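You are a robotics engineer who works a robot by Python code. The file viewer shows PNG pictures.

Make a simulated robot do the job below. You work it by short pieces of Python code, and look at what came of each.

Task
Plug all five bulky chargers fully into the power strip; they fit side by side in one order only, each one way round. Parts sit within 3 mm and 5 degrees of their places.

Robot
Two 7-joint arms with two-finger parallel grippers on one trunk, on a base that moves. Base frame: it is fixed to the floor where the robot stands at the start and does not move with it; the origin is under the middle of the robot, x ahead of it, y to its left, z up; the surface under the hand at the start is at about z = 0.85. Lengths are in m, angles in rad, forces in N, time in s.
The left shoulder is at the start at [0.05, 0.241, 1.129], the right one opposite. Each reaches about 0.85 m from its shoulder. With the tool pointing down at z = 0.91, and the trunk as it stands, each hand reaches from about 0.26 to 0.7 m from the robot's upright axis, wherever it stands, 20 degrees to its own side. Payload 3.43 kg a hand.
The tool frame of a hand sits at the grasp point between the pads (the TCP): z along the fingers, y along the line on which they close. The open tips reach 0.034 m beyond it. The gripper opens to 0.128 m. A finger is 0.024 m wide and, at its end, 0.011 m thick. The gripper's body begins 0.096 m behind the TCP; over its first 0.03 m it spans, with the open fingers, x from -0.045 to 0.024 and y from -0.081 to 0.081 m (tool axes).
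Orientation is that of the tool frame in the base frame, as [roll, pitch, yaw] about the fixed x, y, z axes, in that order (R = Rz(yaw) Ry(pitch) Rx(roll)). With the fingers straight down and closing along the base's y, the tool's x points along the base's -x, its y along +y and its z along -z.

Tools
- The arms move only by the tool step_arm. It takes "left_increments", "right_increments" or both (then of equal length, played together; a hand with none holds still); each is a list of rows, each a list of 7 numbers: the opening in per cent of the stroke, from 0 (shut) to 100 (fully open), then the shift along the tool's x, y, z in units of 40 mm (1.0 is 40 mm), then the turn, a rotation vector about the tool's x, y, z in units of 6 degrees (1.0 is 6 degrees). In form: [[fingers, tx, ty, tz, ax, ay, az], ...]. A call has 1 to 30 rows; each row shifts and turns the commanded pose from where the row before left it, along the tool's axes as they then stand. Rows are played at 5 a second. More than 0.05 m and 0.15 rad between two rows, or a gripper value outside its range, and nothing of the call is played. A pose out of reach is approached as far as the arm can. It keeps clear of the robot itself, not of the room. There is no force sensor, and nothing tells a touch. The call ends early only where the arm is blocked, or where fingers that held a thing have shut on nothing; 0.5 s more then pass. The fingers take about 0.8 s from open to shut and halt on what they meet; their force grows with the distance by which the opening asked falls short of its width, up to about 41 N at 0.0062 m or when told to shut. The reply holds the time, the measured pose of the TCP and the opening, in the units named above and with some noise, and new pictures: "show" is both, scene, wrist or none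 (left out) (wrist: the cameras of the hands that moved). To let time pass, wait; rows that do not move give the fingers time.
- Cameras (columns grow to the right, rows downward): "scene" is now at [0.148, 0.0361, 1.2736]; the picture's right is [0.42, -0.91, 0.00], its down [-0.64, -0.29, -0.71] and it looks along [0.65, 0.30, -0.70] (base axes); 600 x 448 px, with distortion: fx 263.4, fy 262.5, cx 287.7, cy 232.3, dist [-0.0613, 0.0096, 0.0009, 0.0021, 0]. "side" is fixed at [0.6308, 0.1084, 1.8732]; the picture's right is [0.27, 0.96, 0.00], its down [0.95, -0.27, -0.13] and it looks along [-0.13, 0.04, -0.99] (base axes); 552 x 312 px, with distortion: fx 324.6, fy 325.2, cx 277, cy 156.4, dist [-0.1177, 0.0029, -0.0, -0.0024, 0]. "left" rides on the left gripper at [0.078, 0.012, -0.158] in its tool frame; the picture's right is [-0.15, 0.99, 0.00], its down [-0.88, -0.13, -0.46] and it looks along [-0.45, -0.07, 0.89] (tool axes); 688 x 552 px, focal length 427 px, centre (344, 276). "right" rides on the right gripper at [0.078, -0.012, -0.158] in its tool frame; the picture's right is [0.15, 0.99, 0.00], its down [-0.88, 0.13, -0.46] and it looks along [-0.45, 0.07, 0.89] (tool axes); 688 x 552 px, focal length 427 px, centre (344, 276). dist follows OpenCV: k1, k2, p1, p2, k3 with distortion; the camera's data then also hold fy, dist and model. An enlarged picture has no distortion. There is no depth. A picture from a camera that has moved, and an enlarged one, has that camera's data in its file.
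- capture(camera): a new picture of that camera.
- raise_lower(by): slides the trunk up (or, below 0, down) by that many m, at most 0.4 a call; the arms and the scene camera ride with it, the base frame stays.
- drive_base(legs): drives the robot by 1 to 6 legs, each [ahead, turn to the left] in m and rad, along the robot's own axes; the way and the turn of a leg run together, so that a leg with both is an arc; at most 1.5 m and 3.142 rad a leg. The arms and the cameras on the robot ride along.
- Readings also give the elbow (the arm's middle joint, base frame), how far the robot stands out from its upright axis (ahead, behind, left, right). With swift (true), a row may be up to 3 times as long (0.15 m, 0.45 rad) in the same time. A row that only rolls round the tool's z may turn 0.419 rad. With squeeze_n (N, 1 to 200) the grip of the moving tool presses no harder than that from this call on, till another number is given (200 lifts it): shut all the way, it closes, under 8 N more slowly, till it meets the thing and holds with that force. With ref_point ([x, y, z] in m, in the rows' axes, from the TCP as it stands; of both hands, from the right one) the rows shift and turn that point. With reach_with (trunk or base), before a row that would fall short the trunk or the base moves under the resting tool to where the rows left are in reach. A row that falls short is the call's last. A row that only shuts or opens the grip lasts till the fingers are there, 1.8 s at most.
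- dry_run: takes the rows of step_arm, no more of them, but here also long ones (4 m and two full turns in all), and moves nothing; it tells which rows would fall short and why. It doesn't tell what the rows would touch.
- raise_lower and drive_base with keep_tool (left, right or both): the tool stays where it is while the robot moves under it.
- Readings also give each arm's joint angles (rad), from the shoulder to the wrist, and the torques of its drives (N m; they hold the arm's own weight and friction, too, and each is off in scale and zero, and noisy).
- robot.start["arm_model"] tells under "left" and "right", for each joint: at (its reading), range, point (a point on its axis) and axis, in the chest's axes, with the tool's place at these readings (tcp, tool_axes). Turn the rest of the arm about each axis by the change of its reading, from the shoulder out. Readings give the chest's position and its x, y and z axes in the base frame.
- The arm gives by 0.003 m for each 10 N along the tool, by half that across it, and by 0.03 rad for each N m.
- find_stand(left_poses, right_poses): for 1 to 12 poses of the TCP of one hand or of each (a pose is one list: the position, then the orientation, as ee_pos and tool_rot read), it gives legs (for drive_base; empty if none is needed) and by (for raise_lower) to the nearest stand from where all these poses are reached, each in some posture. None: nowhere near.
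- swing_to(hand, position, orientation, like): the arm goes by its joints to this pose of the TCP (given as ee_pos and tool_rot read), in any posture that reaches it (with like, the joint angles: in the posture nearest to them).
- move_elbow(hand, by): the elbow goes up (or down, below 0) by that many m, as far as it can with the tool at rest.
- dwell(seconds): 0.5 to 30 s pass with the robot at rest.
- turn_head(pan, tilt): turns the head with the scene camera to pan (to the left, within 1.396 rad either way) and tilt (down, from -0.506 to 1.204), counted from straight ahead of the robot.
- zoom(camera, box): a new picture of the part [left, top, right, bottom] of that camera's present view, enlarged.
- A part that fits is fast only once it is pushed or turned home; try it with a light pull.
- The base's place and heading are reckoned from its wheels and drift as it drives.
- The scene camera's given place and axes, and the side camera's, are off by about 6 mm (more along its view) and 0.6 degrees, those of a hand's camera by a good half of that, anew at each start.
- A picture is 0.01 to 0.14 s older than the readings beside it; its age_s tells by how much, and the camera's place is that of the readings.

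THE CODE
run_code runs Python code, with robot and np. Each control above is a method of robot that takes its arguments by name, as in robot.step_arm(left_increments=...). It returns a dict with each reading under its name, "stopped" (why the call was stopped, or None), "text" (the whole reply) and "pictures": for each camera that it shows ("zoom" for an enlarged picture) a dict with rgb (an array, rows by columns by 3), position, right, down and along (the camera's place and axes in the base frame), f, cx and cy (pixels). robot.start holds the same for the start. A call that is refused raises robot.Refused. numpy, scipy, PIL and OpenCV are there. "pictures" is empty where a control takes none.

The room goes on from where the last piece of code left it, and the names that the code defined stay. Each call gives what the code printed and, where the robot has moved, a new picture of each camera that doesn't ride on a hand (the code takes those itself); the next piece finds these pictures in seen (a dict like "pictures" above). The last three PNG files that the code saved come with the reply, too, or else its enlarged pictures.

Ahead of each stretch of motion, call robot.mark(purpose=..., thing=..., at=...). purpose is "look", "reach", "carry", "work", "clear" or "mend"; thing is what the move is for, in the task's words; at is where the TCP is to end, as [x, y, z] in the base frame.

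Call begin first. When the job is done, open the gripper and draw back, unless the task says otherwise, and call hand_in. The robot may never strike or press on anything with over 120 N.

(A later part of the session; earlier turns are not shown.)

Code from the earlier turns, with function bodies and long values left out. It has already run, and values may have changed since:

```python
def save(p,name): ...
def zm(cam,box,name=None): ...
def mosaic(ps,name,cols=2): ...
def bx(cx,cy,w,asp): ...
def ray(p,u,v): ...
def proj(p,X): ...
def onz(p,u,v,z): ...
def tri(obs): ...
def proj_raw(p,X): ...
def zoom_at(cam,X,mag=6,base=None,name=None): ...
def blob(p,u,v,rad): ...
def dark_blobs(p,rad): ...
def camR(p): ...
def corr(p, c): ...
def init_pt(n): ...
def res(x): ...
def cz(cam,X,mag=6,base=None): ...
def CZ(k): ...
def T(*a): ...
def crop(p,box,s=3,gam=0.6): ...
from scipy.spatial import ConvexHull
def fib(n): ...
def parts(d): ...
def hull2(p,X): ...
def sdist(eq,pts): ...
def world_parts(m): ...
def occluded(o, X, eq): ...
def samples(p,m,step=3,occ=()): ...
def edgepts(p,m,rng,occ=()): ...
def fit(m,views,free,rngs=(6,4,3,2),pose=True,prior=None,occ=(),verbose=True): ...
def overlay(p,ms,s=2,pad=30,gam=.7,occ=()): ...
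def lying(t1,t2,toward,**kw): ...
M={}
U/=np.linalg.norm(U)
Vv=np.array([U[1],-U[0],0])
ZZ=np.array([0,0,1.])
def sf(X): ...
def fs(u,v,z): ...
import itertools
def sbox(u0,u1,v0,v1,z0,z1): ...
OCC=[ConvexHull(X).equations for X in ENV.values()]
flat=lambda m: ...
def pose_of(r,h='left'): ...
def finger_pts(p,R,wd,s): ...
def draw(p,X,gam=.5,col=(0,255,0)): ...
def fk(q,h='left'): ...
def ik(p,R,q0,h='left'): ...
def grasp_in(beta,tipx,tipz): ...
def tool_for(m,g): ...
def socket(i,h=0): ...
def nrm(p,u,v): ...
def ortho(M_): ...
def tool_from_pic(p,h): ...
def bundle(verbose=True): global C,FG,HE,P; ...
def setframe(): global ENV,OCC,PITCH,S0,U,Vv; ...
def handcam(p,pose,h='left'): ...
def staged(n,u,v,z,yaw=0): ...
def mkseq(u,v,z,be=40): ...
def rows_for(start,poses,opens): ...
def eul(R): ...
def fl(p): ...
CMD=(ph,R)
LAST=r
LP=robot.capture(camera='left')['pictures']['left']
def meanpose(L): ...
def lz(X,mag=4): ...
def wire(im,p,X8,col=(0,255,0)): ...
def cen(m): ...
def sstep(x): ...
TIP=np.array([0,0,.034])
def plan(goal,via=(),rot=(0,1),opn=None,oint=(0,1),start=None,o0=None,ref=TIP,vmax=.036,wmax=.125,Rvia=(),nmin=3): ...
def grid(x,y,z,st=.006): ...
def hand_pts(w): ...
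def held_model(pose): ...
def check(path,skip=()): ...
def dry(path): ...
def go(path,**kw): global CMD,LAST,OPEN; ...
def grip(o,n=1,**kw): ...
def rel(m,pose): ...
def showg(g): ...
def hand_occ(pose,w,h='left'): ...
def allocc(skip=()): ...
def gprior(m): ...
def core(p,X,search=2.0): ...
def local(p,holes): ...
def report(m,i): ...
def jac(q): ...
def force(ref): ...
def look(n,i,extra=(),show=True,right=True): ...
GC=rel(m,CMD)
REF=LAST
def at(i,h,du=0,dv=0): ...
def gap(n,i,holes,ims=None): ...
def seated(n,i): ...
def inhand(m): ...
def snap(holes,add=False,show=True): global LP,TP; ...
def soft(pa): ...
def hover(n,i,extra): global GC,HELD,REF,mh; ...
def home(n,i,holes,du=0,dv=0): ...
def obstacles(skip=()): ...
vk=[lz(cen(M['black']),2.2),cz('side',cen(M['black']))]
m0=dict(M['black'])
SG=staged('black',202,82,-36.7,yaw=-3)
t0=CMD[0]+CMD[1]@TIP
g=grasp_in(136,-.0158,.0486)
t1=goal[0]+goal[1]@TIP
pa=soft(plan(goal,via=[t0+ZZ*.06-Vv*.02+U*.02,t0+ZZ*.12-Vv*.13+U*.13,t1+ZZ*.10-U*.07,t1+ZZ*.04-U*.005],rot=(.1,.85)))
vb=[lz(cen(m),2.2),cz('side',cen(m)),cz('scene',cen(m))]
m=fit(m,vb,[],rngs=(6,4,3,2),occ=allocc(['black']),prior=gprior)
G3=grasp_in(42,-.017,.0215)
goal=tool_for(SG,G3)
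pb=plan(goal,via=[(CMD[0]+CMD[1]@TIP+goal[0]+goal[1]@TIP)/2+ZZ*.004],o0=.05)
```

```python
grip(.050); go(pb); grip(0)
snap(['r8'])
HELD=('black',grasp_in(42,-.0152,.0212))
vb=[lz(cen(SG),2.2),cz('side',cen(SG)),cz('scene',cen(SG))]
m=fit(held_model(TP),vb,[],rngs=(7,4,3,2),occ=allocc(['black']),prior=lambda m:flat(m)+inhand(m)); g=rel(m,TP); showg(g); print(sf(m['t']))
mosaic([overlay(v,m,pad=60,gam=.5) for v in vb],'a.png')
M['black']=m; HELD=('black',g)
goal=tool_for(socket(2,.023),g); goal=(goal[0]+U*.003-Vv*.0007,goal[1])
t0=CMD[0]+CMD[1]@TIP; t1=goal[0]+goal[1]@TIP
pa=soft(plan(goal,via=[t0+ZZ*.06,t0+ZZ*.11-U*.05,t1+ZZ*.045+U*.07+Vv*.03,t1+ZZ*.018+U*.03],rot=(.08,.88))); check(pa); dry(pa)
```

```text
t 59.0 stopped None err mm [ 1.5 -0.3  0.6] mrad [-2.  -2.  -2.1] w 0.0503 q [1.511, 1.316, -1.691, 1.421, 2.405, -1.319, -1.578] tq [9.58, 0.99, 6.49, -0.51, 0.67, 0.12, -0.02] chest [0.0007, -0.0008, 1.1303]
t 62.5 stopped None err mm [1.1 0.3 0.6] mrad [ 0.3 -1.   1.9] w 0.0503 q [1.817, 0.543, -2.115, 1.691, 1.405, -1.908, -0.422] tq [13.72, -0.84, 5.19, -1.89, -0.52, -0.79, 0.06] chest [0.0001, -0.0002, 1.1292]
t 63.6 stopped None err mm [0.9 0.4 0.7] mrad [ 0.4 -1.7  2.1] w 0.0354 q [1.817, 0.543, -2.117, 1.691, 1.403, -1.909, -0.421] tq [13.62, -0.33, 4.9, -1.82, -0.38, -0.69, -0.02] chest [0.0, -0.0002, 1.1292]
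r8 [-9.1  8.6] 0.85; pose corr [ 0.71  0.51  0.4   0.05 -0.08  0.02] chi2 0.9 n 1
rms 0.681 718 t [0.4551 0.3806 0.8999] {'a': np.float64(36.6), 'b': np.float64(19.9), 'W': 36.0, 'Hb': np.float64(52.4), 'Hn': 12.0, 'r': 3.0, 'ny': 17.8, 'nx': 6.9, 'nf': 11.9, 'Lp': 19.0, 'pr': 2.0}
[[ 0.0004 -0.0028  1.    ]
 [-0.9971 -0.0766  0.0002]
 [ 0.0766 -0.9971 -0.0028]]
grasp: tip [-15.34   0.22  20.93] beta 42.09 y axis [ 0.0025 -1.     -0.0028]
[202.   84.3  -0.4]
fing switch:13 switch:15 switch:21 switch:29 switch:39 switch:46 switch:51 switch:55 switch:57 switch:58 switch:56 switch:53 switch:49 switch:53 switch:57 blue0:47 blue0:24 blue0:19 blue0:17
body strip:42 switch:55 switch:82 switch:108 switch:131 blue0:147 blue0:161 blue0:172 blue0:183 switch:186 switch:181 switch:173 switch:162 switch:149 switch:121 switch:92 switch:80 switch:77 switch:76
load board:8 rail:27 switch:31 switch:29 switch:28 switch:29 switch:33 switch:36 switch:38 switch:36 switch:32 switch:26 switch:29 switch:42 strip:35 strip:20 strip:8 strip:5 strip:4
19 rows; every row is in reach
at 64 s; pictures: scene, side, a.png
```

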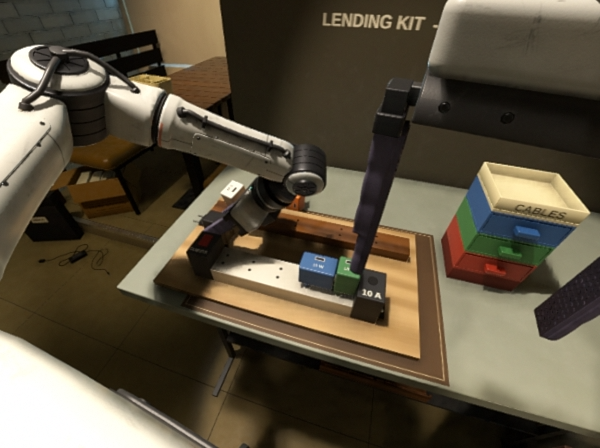

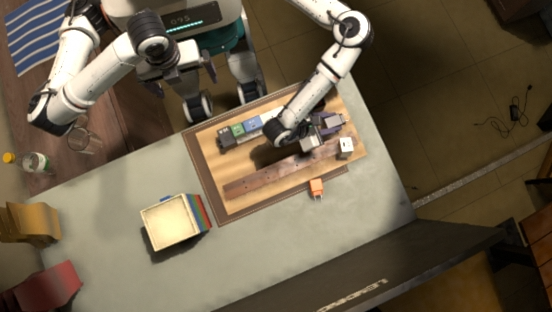

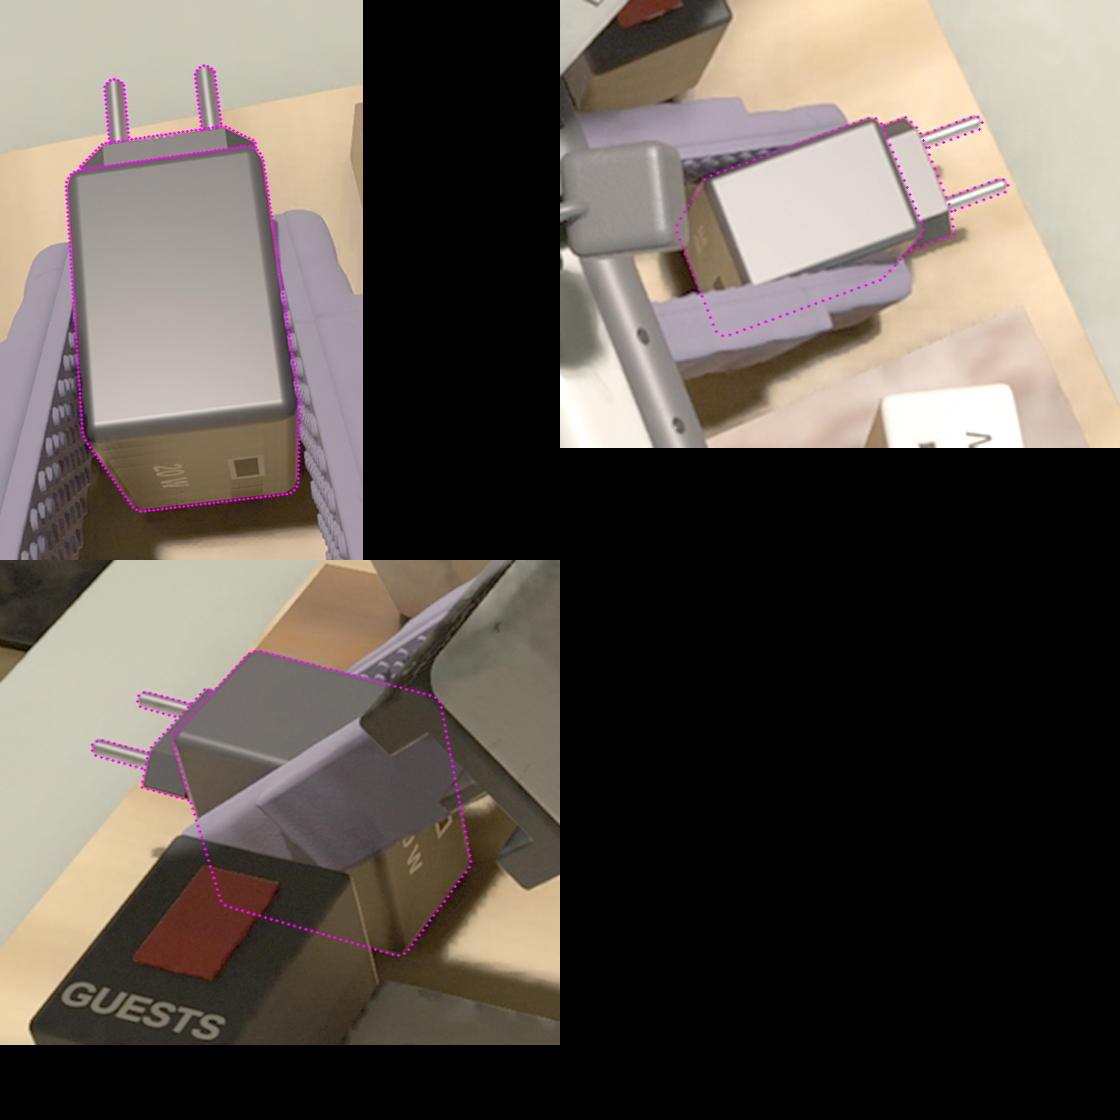

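```python
def hover(n,i,extra):
    global GC,HELD,REF,mh
    a,b=f's{2*i}',f's{2*i+1}'; nx=[f's{2*i+2}',f's{2*i+3}'] if i<3 else []
    snap([a,b]+nx+extra)
    m=held_model(TP); report(m,i)
    vs=[local(lz(m['t']-ZZ*.01,4.5),[a,b]),local(cz('scene',m['t']+ZZ*.01),[a]),cz('side',m['t']+ZZ*.02)]
    oc=allocc([n])
    m=fit(m,vs,[],rngs=(4,3,2,2),occ=oc,prior=gprior,verbose=False); report(m,i); showg(rel(m,TP))
    GC=rel(m,CMD); HELD=(n,rel(m,TP)); REF=LAST; mh=m
    mosaic([overlay(v,m,gam=.6,pad=90) for v in vs]+[LP],'a.png',2)
robot.mark(purpose='carry',thing='black charger',at=fl(tool_for(socket(2),g)[0]))
go(pa)
hover('black',2,['r0','r1','r2','r3'])
```

```text
t 68.0 stopped None err mm [-0.2  0.4 -1.7] mrad [-3.  -2.8 -4.2] w 0.0354 q [1.792, 1.302, -1.772, 2.098, 2.136, -0.99, -0.812] tq [9.04, -1.24, 6.62, -0.66, 0.52, 0.75, -0.03] chest [0.0, -0.0002, 1.1293]
s4 [-13.  -26.4] 0.85; s5 [-12.  -26.6] 0.85; s6 [-16.3 -37.3] 0.85; s7 [-14.3 -37.7] 0.85; r0 [ -7.3 -14.1] 0.81; r1 [ -7.  -14.2] 0.78; r2 [ -7.2 -18.5] 0.84; r3 [ -7.  -18.5] 0.85; pose corr [ 0.86 -1.55  1.62  0.08 -0.42  1.56] chi2 7.2 n 8
in socket frame: nose [ 1.56 -0.08 23.91] tips [ 1.52 -0.14  4.91] deg [-0.2  0.1 -0.1]
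   s4 [-0.1  0.1] 0.85 20.6
   s5 [-0.   0.1] 0.85 20.6
   s4 [ 0.1 -0.2] 0.85 8.1
in socket frame: nose [ 1.07 -0.01 23.91] tips [ 0.76 -0.11  4.91] deg [-0.31  0.92 -0.45]
grasp: tip [-15.15   0.02  20.72] beta 41.27 y axis [ 0.0086 -1.     -0.0047]
at 68 s; pictures: scene, side, a.png
```

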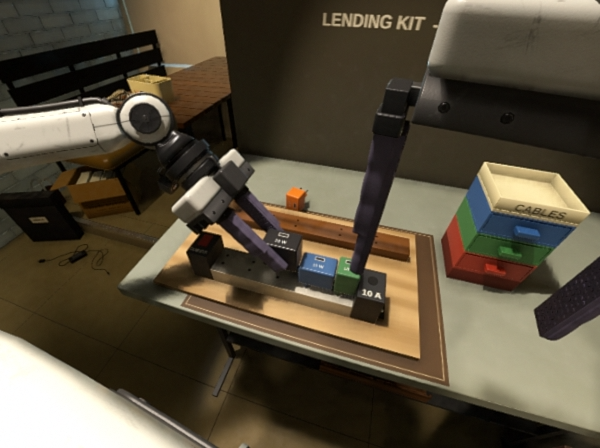

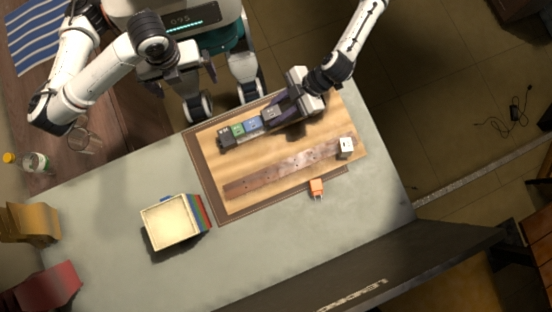

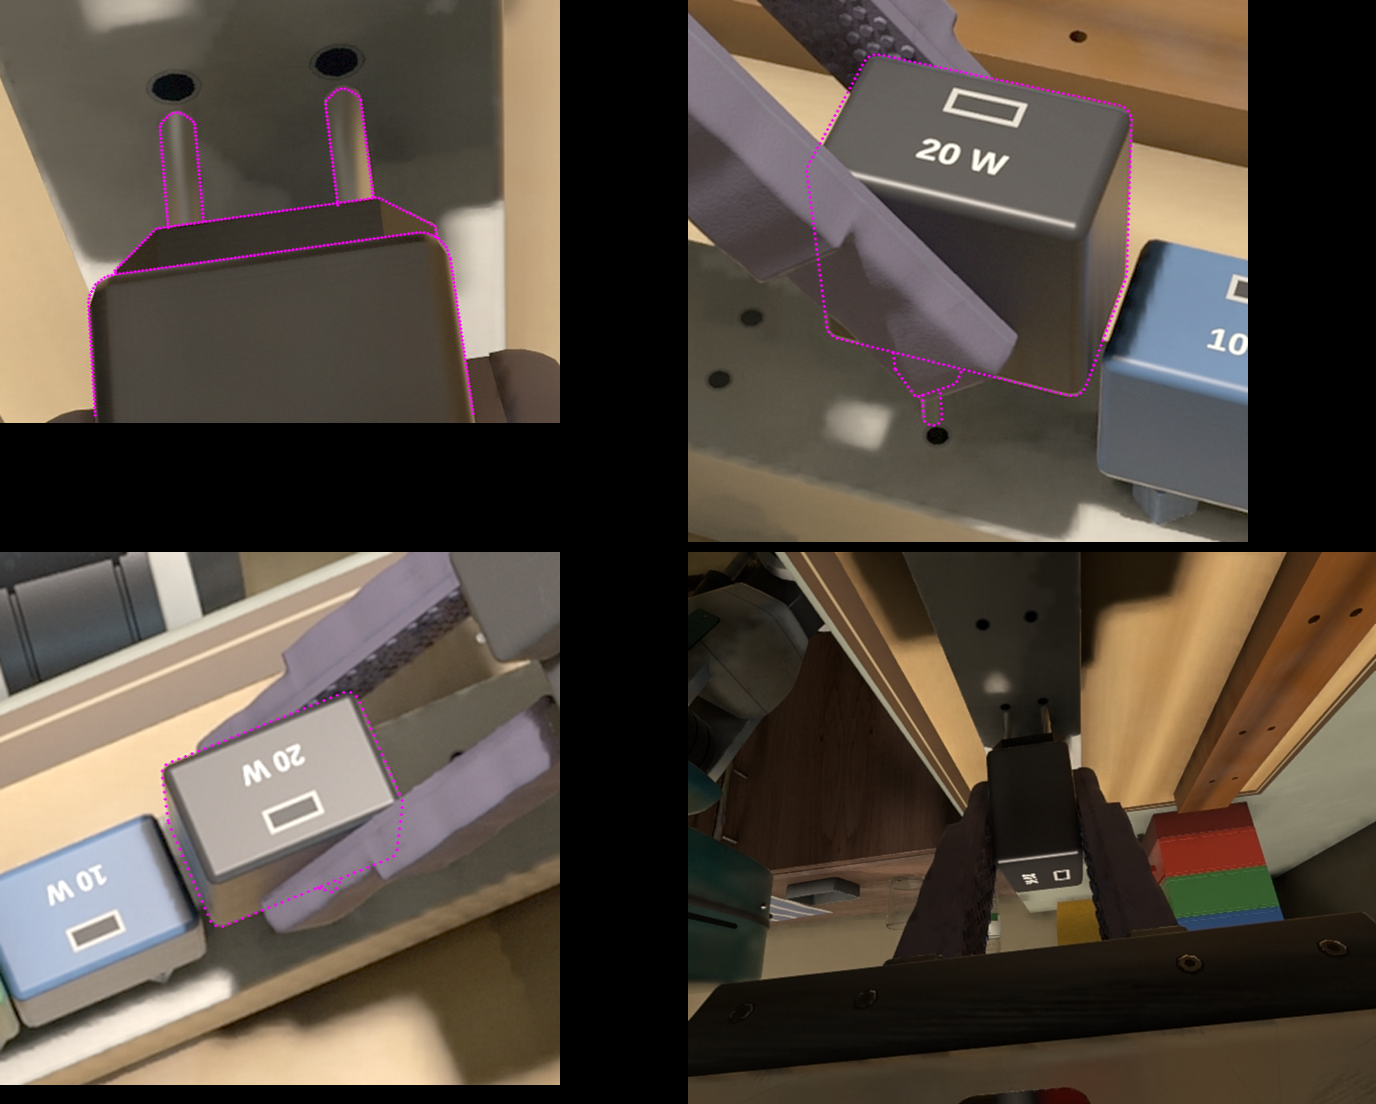

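```python
def refine(n,i,beta):
    global GC,HELD,mh
    a,b=f's{2*i}',f's{2*i+1}'; m=mh
    vs=[local(lz(m['t']-ZZ*.01,4.5),[a,b]),local(cz('scene',m['t']+ZZ*.01),[a]),cz('side',m['t']+ZZ*.02)]
    oc=list(OCC)+[ConvexHull(np.array(list(itertools.product((-.0125,.0125),(s*.0185,s*(.0175+t)),z)))@TP[1].T+TP[0]).equations for s in(-1,1) for t,z in((.011,(-.01,.034)),(.018,(-.1,-.003)))]+allocc([n])[len(OCC)+2:]
    def pr(m):
        z=rel(m,TP)[1][:,2]; return gprior(m)+[(np.degrees(np.arctan2(-z[0],-z[2]))-beta)/.05]
    m=fit(m,vs,['a','b','Hb'],rngs=(4,3,2,2),occ=oc,prior=pr); report(m,i); showg(rel(m,TP))
    M[n]['d']=m['d']; GC=rel(m,CMD); HELD=(n,rel(m,TP)); mh=m
refine('black',2,42.1)
robot.mark(purpose='work',thing='black charger into the power strip',at=fl(tool_for(socket(2),GC)[0]))
go([at(2,22.5,.2),at(2,20.5),at(2,18),at(2,15),at(2,12)]); force(REF)
ims=[]; gap('black',2,['s6','s7','r0','r1','r2','r3'],ims); mosaic(ims,'a.png',1)
```

```text
s4 [-0.1  0.1] 0.85 20.6
   s5 [-0.1  0.1] 0.85 20.6
   s4 [ 0.1 -0.1] 0.85 8.1
rms 0.45 739 t [0.3974 0.1702 0.9239] {'a': np.float64(35.8), 'b': np.float64(20.4), 'W': 36.0, 'Hb': np.float64(52.4), 'Hn': 12.0, 'r': 3.0, 'ny': 17.8, 'nx': 6.9, 'nf': 11.9, 'Lp': 19.0, 'pr': 2.0}
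[[-0.1246  0.9922 -0.0025]
 [-0.9922 -0.1246 -0.004 ]
 [-0.0043  0.002   1.    ]]
in socket frame: nose [ 0.79 -0.03 23.66] tips [ 0.74 -0.11  4.66] deg [-0.23  0.15 -0.26]
grasp: tip [-14.59   0.12  21.18] beta 42.05 y axis [ 0.0053 -1.     -0.0033]
t 69.2 stopped None err mm [-0.2 -1.1  1.3] mrad [-2.9 -7.7 -0. ] w 0.0354 q [1.82, 1.299, -1.836, 2.105, 2.128, -0.951, -0.819] tq [8.2, -0.59, 5.56, -1.15, -0.03, 0.06, -0.03] chest [0.0, -0.0004, 1.1287]
force by hand (u,v,z) [ 3.3 -0.2 -2.3]
pose corr [ 0.77 -0.52  0.1   0.19  0.2   0.93] chi2 1.7 n 6
in socket frame: nose [-0.51  0.28 13.1 ] tips [-0.54  0.2  -5.9 ] deg [-0.22  0.08  0.18]
in socket frame: nose [-0.11  0.26 13.32] tips [-0.11  0.2  -5.68] deg [-0.19  0.    0.1 ]
at 69 s; pictures: scene, side, a.png
```

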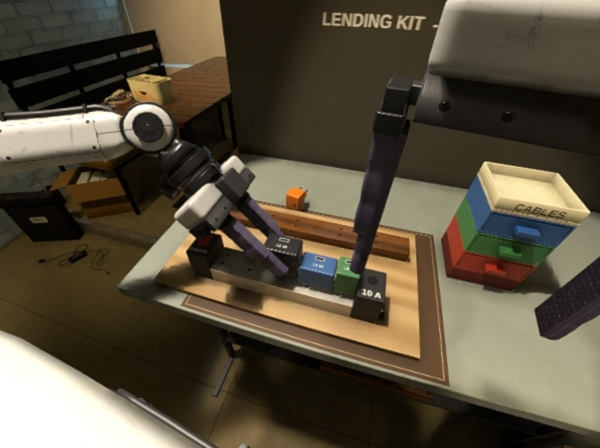

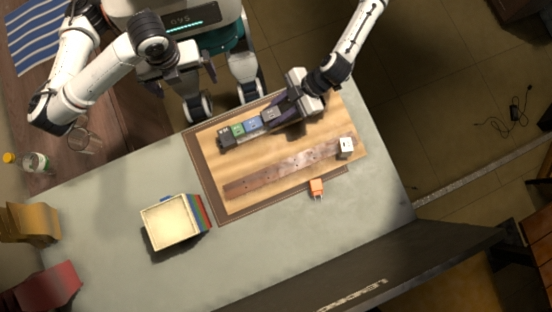

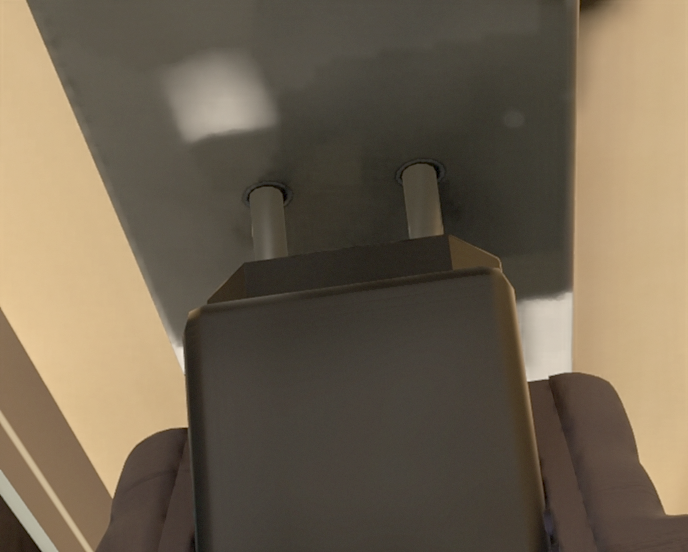

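```python
home('black',2,['s6','s7','r0','r1','r2','r3'],.3,.2)
HK=HELD; seated('black',2); HELD=None
vo=[cz('scene',cen(M['orange'])),cz('side',cen(M['orange']))]
mo=fit(M['orange'],vo,[],rngs=(4,3,2),occ=allocc(['orange']),prior=flat); print(mo['t']-M['orange']['t'])
GO=grasp_in(47,-.016,.0185); fin=tool_for(M['orange'],GO)
t0=CMD[0]+CMD[1]@TIP; t1=fin[0]+fin[1]@TIP; zb=-CMD[1][:,2]; zf=fin[1][:,2]
pa=soft(plan(fin,via=[t0+zb*.05+ZZ*.03,t0+zb*.07+ZZ*.07+Vv*.02,t1-zf*.07+ZZ*.08,t1-zf*.03+ZZ*.03],rot=(.15,.78),opn=.058,o0=.054))
check(pa); dry(pa)
```

```text
t 70.6 stopped None err mm [-1.6 -0.5  6.1] mrad [-3.7 -9.3 -0.7] w 0.0354 q [1.782, 1.299, -1.845, 2.103, 2.112, -0.92, -0.841] tq [4.36, -1.81, 1.97, -1.07, -1.08, -0.86, -0.06] chest [-0.0002, -0.0009, 1.1289]
force by hand (u,v,z) [  1.2   0.5 -14.2]
pose corr [ 0.91 -0.52  1.02 -0.78 -0.58  0.77] chi2 3.2 n 6
in socket frame: nose [-0.36 -0.07 -0.39] tips [ -0.43  -0.19 -19.39] deg [-0.35  0.2   0.17]
in socket frame: nose [-0.19 -0.06 -0.43] tips [ -0.15  -0.14 -19.43] deg [-0.22 -0.11 -0.05]
t 71.3 stopped None err mm [-1.3 -1.7 -2.6] mrad [ 0.2 -8.  -0.4] w 0.0354 q [1.784, 1.297, -1.841, 2.105, 2.107, -0.925, -0.833] tq [10.0, -0.89, 7.15, -1.04, 0.41, 0.1, 0.13] chest [-0.0, 0.0011, 1.1283]
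force by hand (u,v,z) [ 5.1 -1.7  2.9]
pose corr [ 1.31 -0.29  0.98 -0.5  -0.28  1.28] chi2 4.1 n 6
in socket frame: nose [-0.36 -0.08 -0.37] tips [ -0.35  -0.18 -19.37] deg [-0.28 -0.06  0.14]
in socket frame: nose [-0.22 -0.11 -0.32] tips [ -0.17  -0.16 -19.32] deg [-0.17 -0.14 -0.04]
rms 0.454 341 t [0.6578 0.236  0.8824] {'a': np.float64(31.8), 'b': np.float64(20.2), 'W': 36.0, 'Hb': np.float64(36.0), 'Hn': 12.0, 'r': 3.0, 'ny': 17.8, 'nx': 6.9, 'nf': 11.9, 'Lp': 19.0, 'pr': 2.0}
[[-0.0008  0.0001  1.    ]
 [ 0.0806  0.9967 -0.    ]
 [-0.9967  0.0806 -0.0008]]
[-0.0005  0.0001  0.0002]
fing black0:8 black0:8 black0:17 black0:40 black0:48 black0:53 black0:56 black0:57 black0:58 black0:60 black0:66 black0:73 switch:73 switch:69 switch:72 switch:81 white0:87 white0:80 white0:73 white0:66 orange0:56 orange0:23 orange0:11 orange1:9 board:8 board:7
body switch:63 switch:86 switch:118 switch:149 switch:167 switch:174 switch:178 switch:181 black0:183 black0:181 black0:179 black0:173 black0:166 black0:158 black0:150 black0:142 black0:133 black0:123 black0:112 black0:99 black0:88 switch:67 white0:44 white0:26 white0:24 white0:23
26 rows; every row is in reach
at 71 s; pictures: scene, side, a.png
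```

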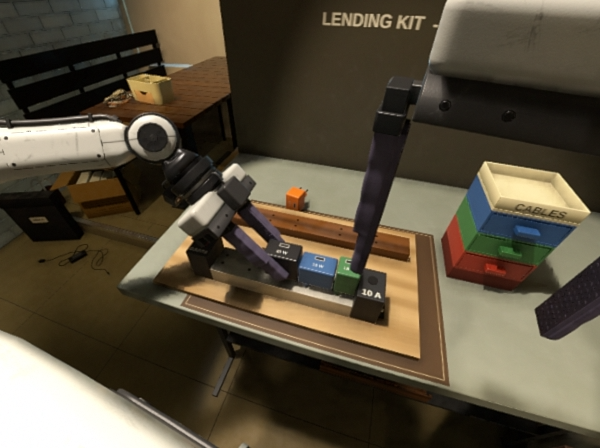

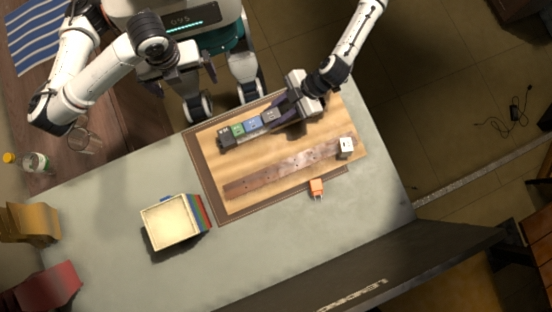

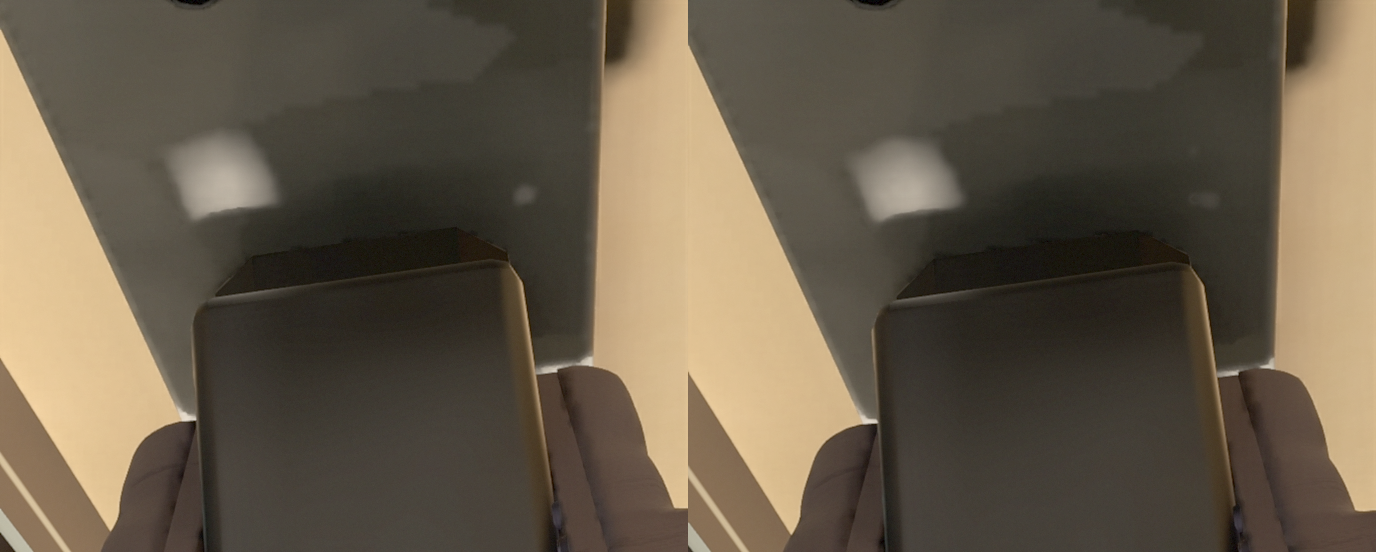

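```python
M['orange']=mo; fin=tool_for(mo,GO); fin=(fin[0]-Vv*.0008-ZZ*.001,fin[1]); t1=fin[0]+fin[1]@TIP
pa=soft(plan(fin,via=[t0+zb*.05+ZZ*.03,t0+zb*.07+ZZ*.07+Vv*.02,t1-zf*.07+ZZ*.08,t1-zf*.03+ZZ*.03],rot=(.15,.78),opn=.058,o0=.054))
robot.mark(purpose='clear',thing='black charger',at=fl(CMD[0]))
grip(.054)
robot.mark(purpose='reach',thing='orange charger',at=fl(fin[0]))
go(pa)
snap([])
vo=[lz(cen(mo),2.2),cz('side',cen(mo))]
mosaic([overlay(v,mo,pad=100) for v in vo],'a.png')
```

```text
t 72.1 stopped None err mm [-0.3 -1.  -0.6] mrad [-3.9 -0.2  0.2] w 0.0546 q [1.785, 1.299, -1.838, 2.1, 2.119, -0.935, -0.836] tq [9.3, -1.58, 6.46, -1.1, 0.36, 0.46, 0.0] chest [-0.0003, 0.0013, 1.1286]
t 77.6 stopped None err mm [ 0.8 -0.9  0.6] mrad [ 0.2 -2.7  1.1] w 0.0574 q [1.7, 0.869, -1.951, 1.799, 0.857, -0.86, -1.937] tq [12.88, -0.6, 6.74, -0.97, -0.7, 0.29, 0.02] chest [-0.0003, 0.0013, 1.1287]
pose corr [0. 0. 0. 0. 0. 0.] chi2 0.0 n 0
at 78 s; pictures: scene, side, a.png
```

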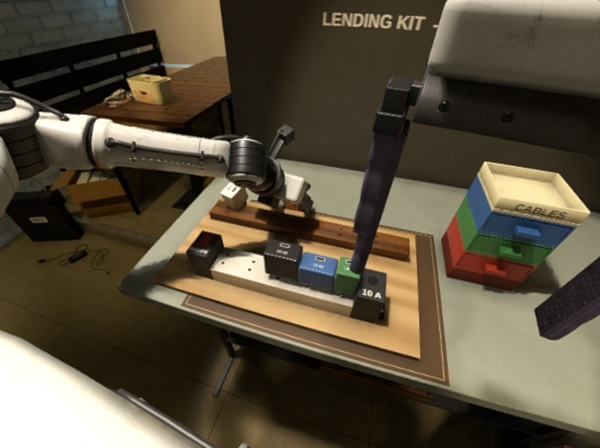

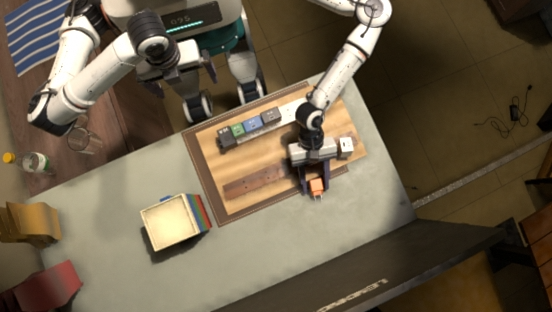

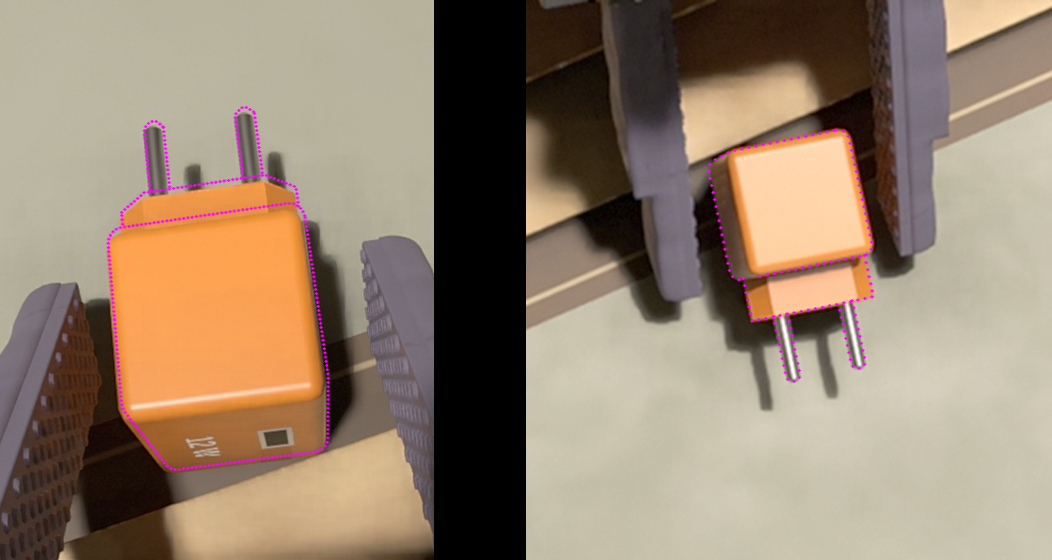

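```python
grip(0); snap([])
HELD=('orange',grasp_in(47,-.0155,.0178))
vo=[lz(cen(mo),2.6)]
m=fit(held_model(TP),vo,[],rngs=(8,5,3,2),occ=allocc(['orange']),prior=lambda m:flat(m)+inhand(m)); g=rel(m,TP); showg(g); print(m['t']-mo['t'])
mosaic([overlay(v,m,pad=60) for v in vo],'a.png',1)
M['orange']=m; HELD=('orange',g)
goal=tool_for(socket(3,.023),g); goal=(goal[0]+U*.004-Vv*.0007,goal[1])
t0=CMD[0]+CMD[1]@TIP; t1=goal[0]+goal[1]@TIP
pa=soft(plan(goal,via=[t0+ZZ*.09,t0+ZZ*.16-Vv*.06,t1+ZZ*.07+U*.02+Vv*.06,t1+ZZ*.03+U*.015],rot=(.1,.86))); check(pa); dry(pa)
```

```text
t 78.7 stopped None err mm [ 0.8 -1.1  0.8] mrad [ 0.2 -2.7  2.1] w 0.0353 q [1.698, 0.869, -1.951, 1.799, 0.857, -0.86, -1.937] tq [13.1, 0.07, 6.93, -1.09, -0.69, 0.35, -0.03] chest [-0.0003, 0.0013, 1.1287]
pose corr [0. 0. 0. 0. 0. 0.] chi2 0.0 n 0
rms 0.593 476 t [0.6569 0.236  0.8818] {'a': np.float64(31.8), 'b': np.float64(20.2), 'W': 36.0, 'Hb': np.float64(36.0), 'Hn': 12.0, 'r': 3.0, 'ny': 17.8, 'nx': 6.9, 'nf': 11.9, 'Lp': 19.0, 'pr': 2.0}
[[-0.0024 -0.0014  1.    ]
 [ 0.0727  0.9974  0.0016]
 [-0.9974  0.0727 -0.0023]]
grasp: tip [-14.76  -0.1   17.6 ] beta 46.88 y axis [ 0.0016 -1.      0.0065]
[-0.0009 -0.     -0.0006]
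fing board:13 board:29 rail:48 rail:73 white0:87 white1:89 white1:86 white1:94 white0:95 white0:96 switch:88 switch:80 switch:74 switch:72 switch:69 switch:67 switch:65 black0:60 black0:54 black0:49 black0:44 black0:29 black0:17 black0:14 black0:13
body white0:28 white0:47 white0:78 switch:101 black0:123 black0:135 black0:145 black0:152 black0:158 black0:164 black0:169 black0:173 switch:176 switch:173 switch:169 switch:164 switch:159 switch:153 switch:146 switch:130 switch:111 switch:87 switch:71 switch:69 switch:68
load board:0 board:21 rail:34 rail:64 rail:82 rail:91 white1:91 white1:93 white1:92 switch:89 switch:81 switch:79 switch:74 switch:71 switch:68 switch:66 switch:62 switch:47 switch:41 black0:38 black0:29 black0:16 black0:8 black0:5 strip:4
25 rows; every row is in reach
at 79 s; pictures: scene, side, a.png
```

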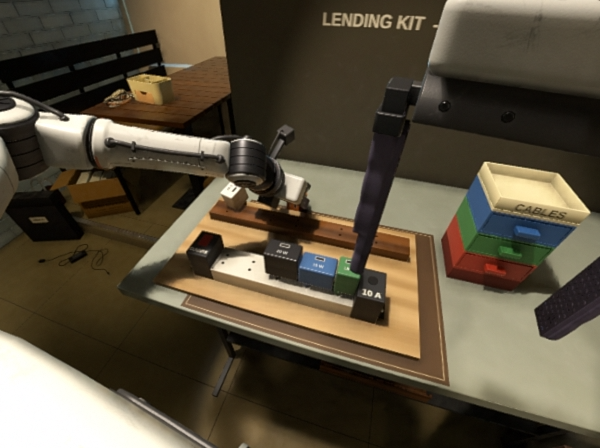

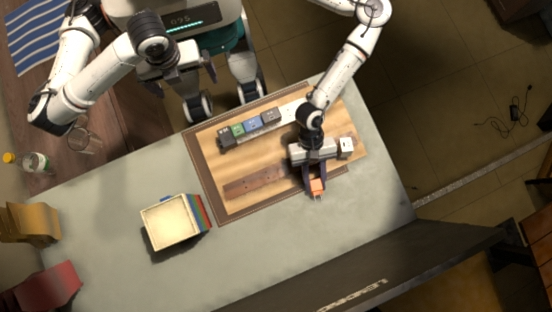

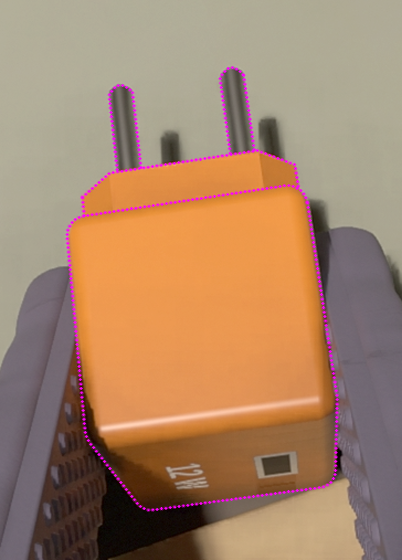

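```python
pa=soft(plan(goal,via=[t0+ZZ*.07+Vv*.014,t0+ZZ*.14-Vv*.06,t1+ZZ*.06+U*.02+Vv*.06,t1+ZZ*.028+U*.015],rot=(.1,.86))); check(pa)
robot.mark(purpose='carry',thing='orange charger',at=fl(tool_for(socket(3),g)[0]))
go(pa)
hover('orange',3,['r2','r3','r4','r5']); refine('orange',3,46.95)
```

```text
fing board:13 board:30 rail:49 rail:66 rail:77 white0:83 white1:81 white1:80 white0:85 white0:88 switch:80 switch:71 switch:61 switch:59 switch:55 switch:54 switch:52 black0:49 black0:44 black0:40 black0:29 black0:17 black0:14 black0:13
body white0:27 white0:46 white0:78 switch:99 switch:117 black0:126 black0:134 black0:141 black0:147 black0:153 black0:158 switch:162 switch:159 switch:156 switch:152 switch:148 switch:143 switch:138 switch:125 switch:107 switch:87 switch:72 switch:69 switch:68
load board:2 board:21 rail:36 rail:57 rail:69 rail:76 rail:81 rail:85 white1:87 white1:83 switch:75 switch:73 switch:70 switch:64 switch:60 switch:54 switch:49 switch:41 black0:34 black0:26 black0:17 black0:8 black0:5 strip:4
t 83.9 stopped None err mm [ 1.4 -0.2  1. ] mrad [-4.7 -1.3  1.8] w 0.0353 q [1.726, 1.475, -1.751, 2.033, 2.272, -1.061, -1.086] tq [7.25, -1.42, 6.08, -0.37, 0.55, 0.63, 0.01] chest [0.0007, -0.001, 1.1294]
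s6 [-5.9  0.4] 0.85; s7 [-5.9  0.3] 0.82; r2 [-5.5  0.9] 0.77; r3 [-6.1  1.1] 0.79; r4 [-7.7  0.7] 0.85; r5 [-8.   0.7] 0.85; pose corr [ 0.45  0.22  0.19  0.78 -0.27  0.67] chi2 1.3 n 6
in socket frame: nose [ 3.92 -0.09 24.47] tips [ 3.86 -0.1   5.47] deg [-0.01  0.18  0.14]
   s6 [-0.2  0.1] 0.85 20.8
   s7 [0.1 0.1] 0.84 20.9
   s6 [-0.1  0.2] 0.81 7.9
in socket frame: nose [ 4.38 -0.22 24.67] tips [ 4.3  -0.25  5.67] deg [-0.11  0.23 -0.1 ]
grasp: tip [-15.23  -0.07  17.38] beta 46.83 y axis [ 0.0058 -1.      0.0047]
   s6 [-0.1  0.1] 0.85 20.8
   s7 [0.1 0.1] 0.84 20.9
   s6 [ 0.4 -0.1] 0.82 7.9
rms 0.517 747 t [0.3904 0.2259 0.9249] {'a': np.float64(30.6), 'b': np.float64(20.2), 'W': 36.0, 'Hb': np.float64(35.9), 'Hn': 12.0, 'r': 3.0, 'ny': 17.8, 'nx': 6.9, 'nf': 11.9, 'Lp': 19.0, 'pr': 2.0}
[[-0.1272  0.9919 -0.0017]
 [-0.9919 -0.1272 -0.0022]
 [-0.0024  0.0014  1.    ]]
in socket frame: nose [ 4.38 -0.21 24.65] tips [ 4.34 -0.25  5.65] deg [-0.12  0.1  -0.11]
grasp: tip [-15.19  -0.09  17.43] beta 46.95 y axis [ 0.0061 -1.      0.0045]
at 84 s; pictures: scene, side, a.png
```

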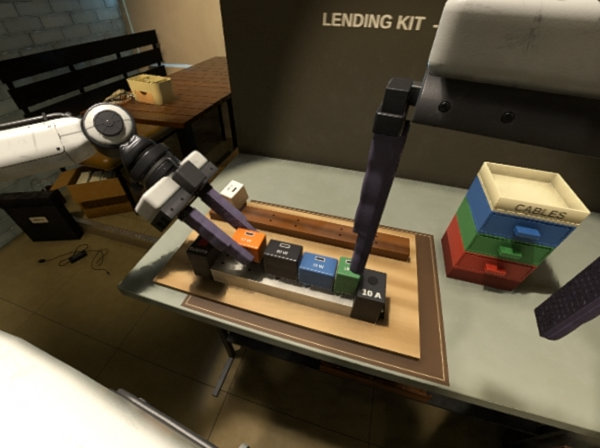

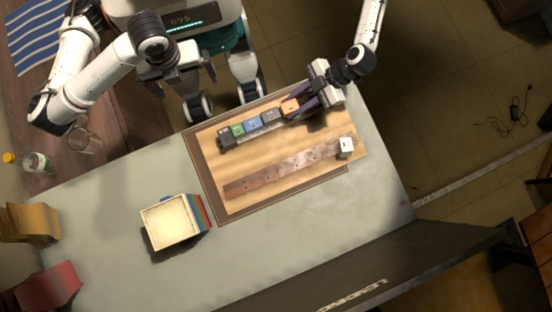

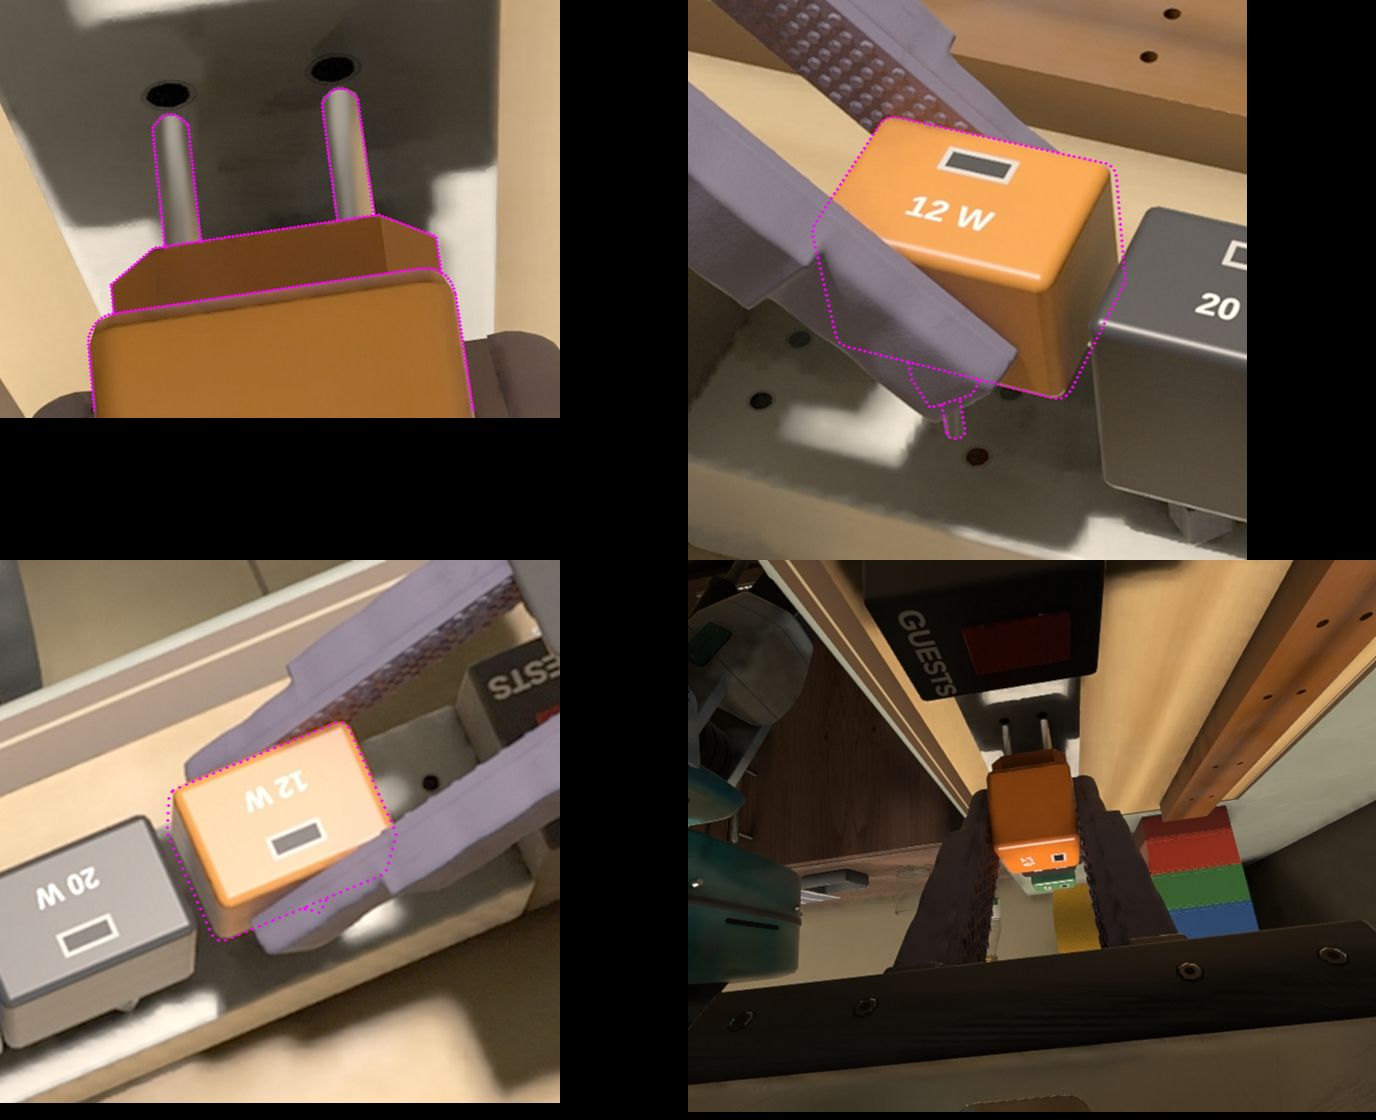

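```python
robot.mark(purpose='work',thing='orange charger into the power strip',at=fl(tool_for(socket(3),GC)[0]))
go([at(3,23.5,.8),at(3,21.5),at(3,18.5),at(3,15),at(3,12)]); force(REF)
ims=[]; m=gap('orange',3,['r0','r1','r2','r3','r4','r5'],ims); ims.append(cz('scene',m['t'])); mosaic(ims,'a.png',2)
```

```text
t 85.2 stopped None err mm [-0.5 -0.7  0.7] mrad [-4.9 -5.6  0. ] w 0.0353 q [1.696, 1.466, -1.761, 2.039, 2.26, -1.023, -1.098] tq [6.22, -0.78, 5.48, -0.8, 0.38, 0.35, -0.07] chest [0.0005, -0.001, 1.1294]
force by hand (u,v,z) [ 1.3 -0.6 -1. ]
pose corr [ 0.69 -0.04  0.39  0.05 -0.17  0.69] chi2 1.0 n 6
in socket frame: nose [-0.36 -0.27 12.68] tips [-0.38 -0.36 -6.31] deg [-0.26  0.08 -0.1 ]
in socket frame: nose [ 0.   -0.28 12.87] tips [-0.02 -0.35 -6.13] deg [-0.2   0.08  0.02]
at 85 s; pictures: scene, side, a.png
```

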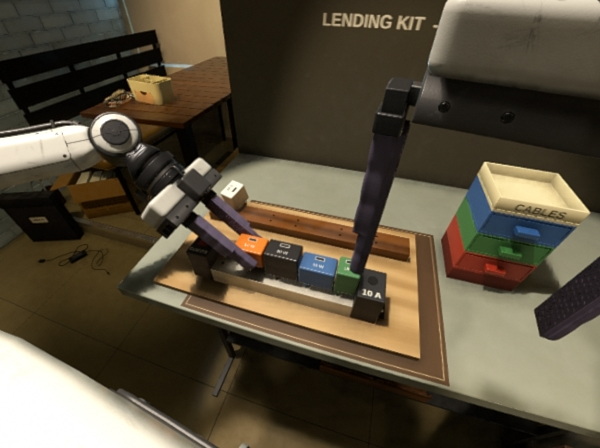

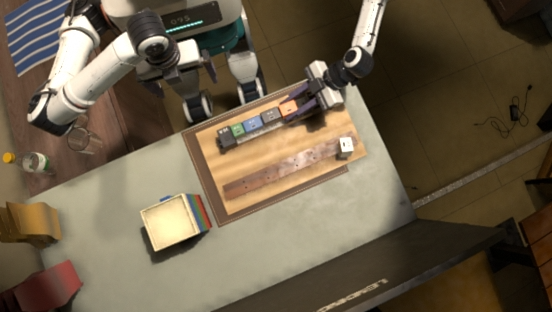

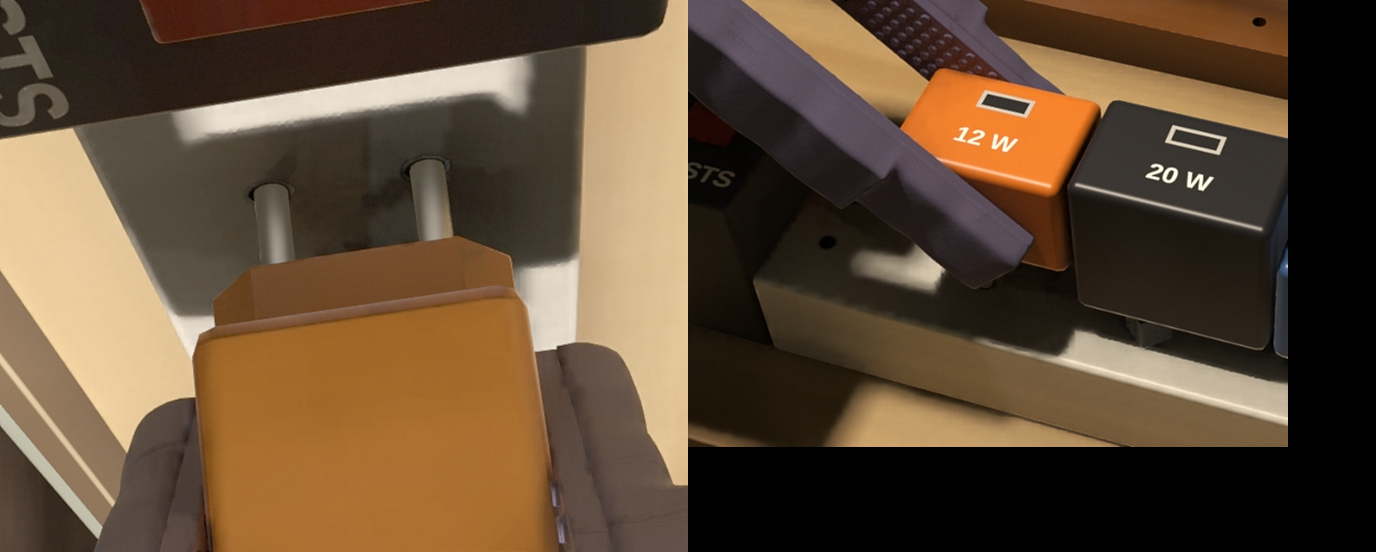

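```python
home('orange',3,['r0','r1','r2','r3','r4','r5'],.3,-.2)
HK=HELD; seated('orange',3); HELD=None
vw=[cz('side',cen(M['white']))]
mw=fit(M['white'],vw,[],rngs=(4,3,2),occ=allocc(['white']),verbose=False); print(cen(mw)-cen(M['white']))
GW=grasp_in(6,-.003,.027); fin=tool_for(M['white'],GW); fin=(fin[0]-Vv*.0008-ZZ*.001,fin[1])
t0=CMD[0]+CMD[1]@TIP; t1=fin[0]+fin[1]@TIP; zb=-CMD[1][:,2]; zf=fin[1][:,2]
pa=soft(plan(fin,via=[t0+zb*.04+ZZ*.04,t0+zb*.06+ZZ*.07+Vv*.03,t1-zf*.12,t1-zf*.06],rot=(.12,.75),opn=.062,o0=.054))
check(pa); dry(pa)
q=np.array(LAST['left_joint angles'])
for p_,R_,o in pa[::3]+pa[-1:]: q,e=ik(p_,R_,q)
print(q,e)
```

```text
t 86.7 stopped None err mm [0.3 0.9 6.9] mrad [-6.8 -6.5  2.8] w 0.0353 q [1.662, 1.463, -1.772, 2.032, 2.257, -0.991, -1.129] tq [1.36, -1.61, 1.45, -1.25, -1.63, -0.53, -0.12] chest [-0.0002, -0.0006, 1.1296]
force by hand (u,v,z) [  0.8   0.5 -15.5]
pose corr [ 0.47 -0.3   0.75 -0.26 -0.23  0.28] chi2 1.1 n 6
in socket frame: nose [-0.31 -0.21 -0.56] tips [ -0.39  -0.32 -19.56] deg [-0.33  0.23  0.03]
in socket frame: nose [ 0.1  -0.21 -0.44] tips [  0.08  -0.3  -19.44] deg [-0.28  0.06  0.03]
t 87.3 stopped None err mm [ 0.6 -0.3 -1.7] mrad [-1.2 -3.   1.8] w 0.0353 q [1.663, 1.463, -1.766, 2.037, 2.25, -0.997, -1.115] tq [8.42, -0.93, 6.71, -0.3, 0.61, 0.2, 0.02] chest [-0.0005, -0.0006, 1.1291]
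force by hand (u,v,z) [ 3.4 -1.9  3. ]
pose corr [ 0.26 -0.04  0.39 -0.46 -0.12  0.64] chi2 0.9 n 6
in socket frame: nose [-0.34 -0.18 -0.46] tips [ -0.31  -0.23 -19.46] deg [-0.17 -0.1  -0.01]
in socket frame: nose [ 0.07 -0.23 -0.21] tips [  0.06  -0.29 -19.21] deg [-0.19  0.04  0.04]
[-0.0009  0.0014 -0.0065]
fing orange1:7 orange0:9 orange0:24 orange0:44 orange0:54 orange0:61 orange0:67 switch:73 switch:75 switch:77 switch:78 switch:80 switch:81 switch:82 switch:83 switch:84 switch:84 white0:82 white0:77 white0:65 white0:35 white0:13 white0:13 white0:13 white1:12
body switch:60 switch:78 switch:98 switch:123 switch:138 switch:152 switch:162 switch:168 switch:174 switch:179 switch:184 switch:189 switch:194 switch:199 switch:203 switch:206 switch:208 white0:207 white0:204 switch:192 switch:161 switch:127 switch:103 switch:99 switch:97
25 rows; every row is in reach
[ 1.7403  0.9876 -1.6767  1.4965  1.6095 -1.4567 -2.8117] 0.004460764160566999
at 87 s; pictures: scene, side, a.png
```

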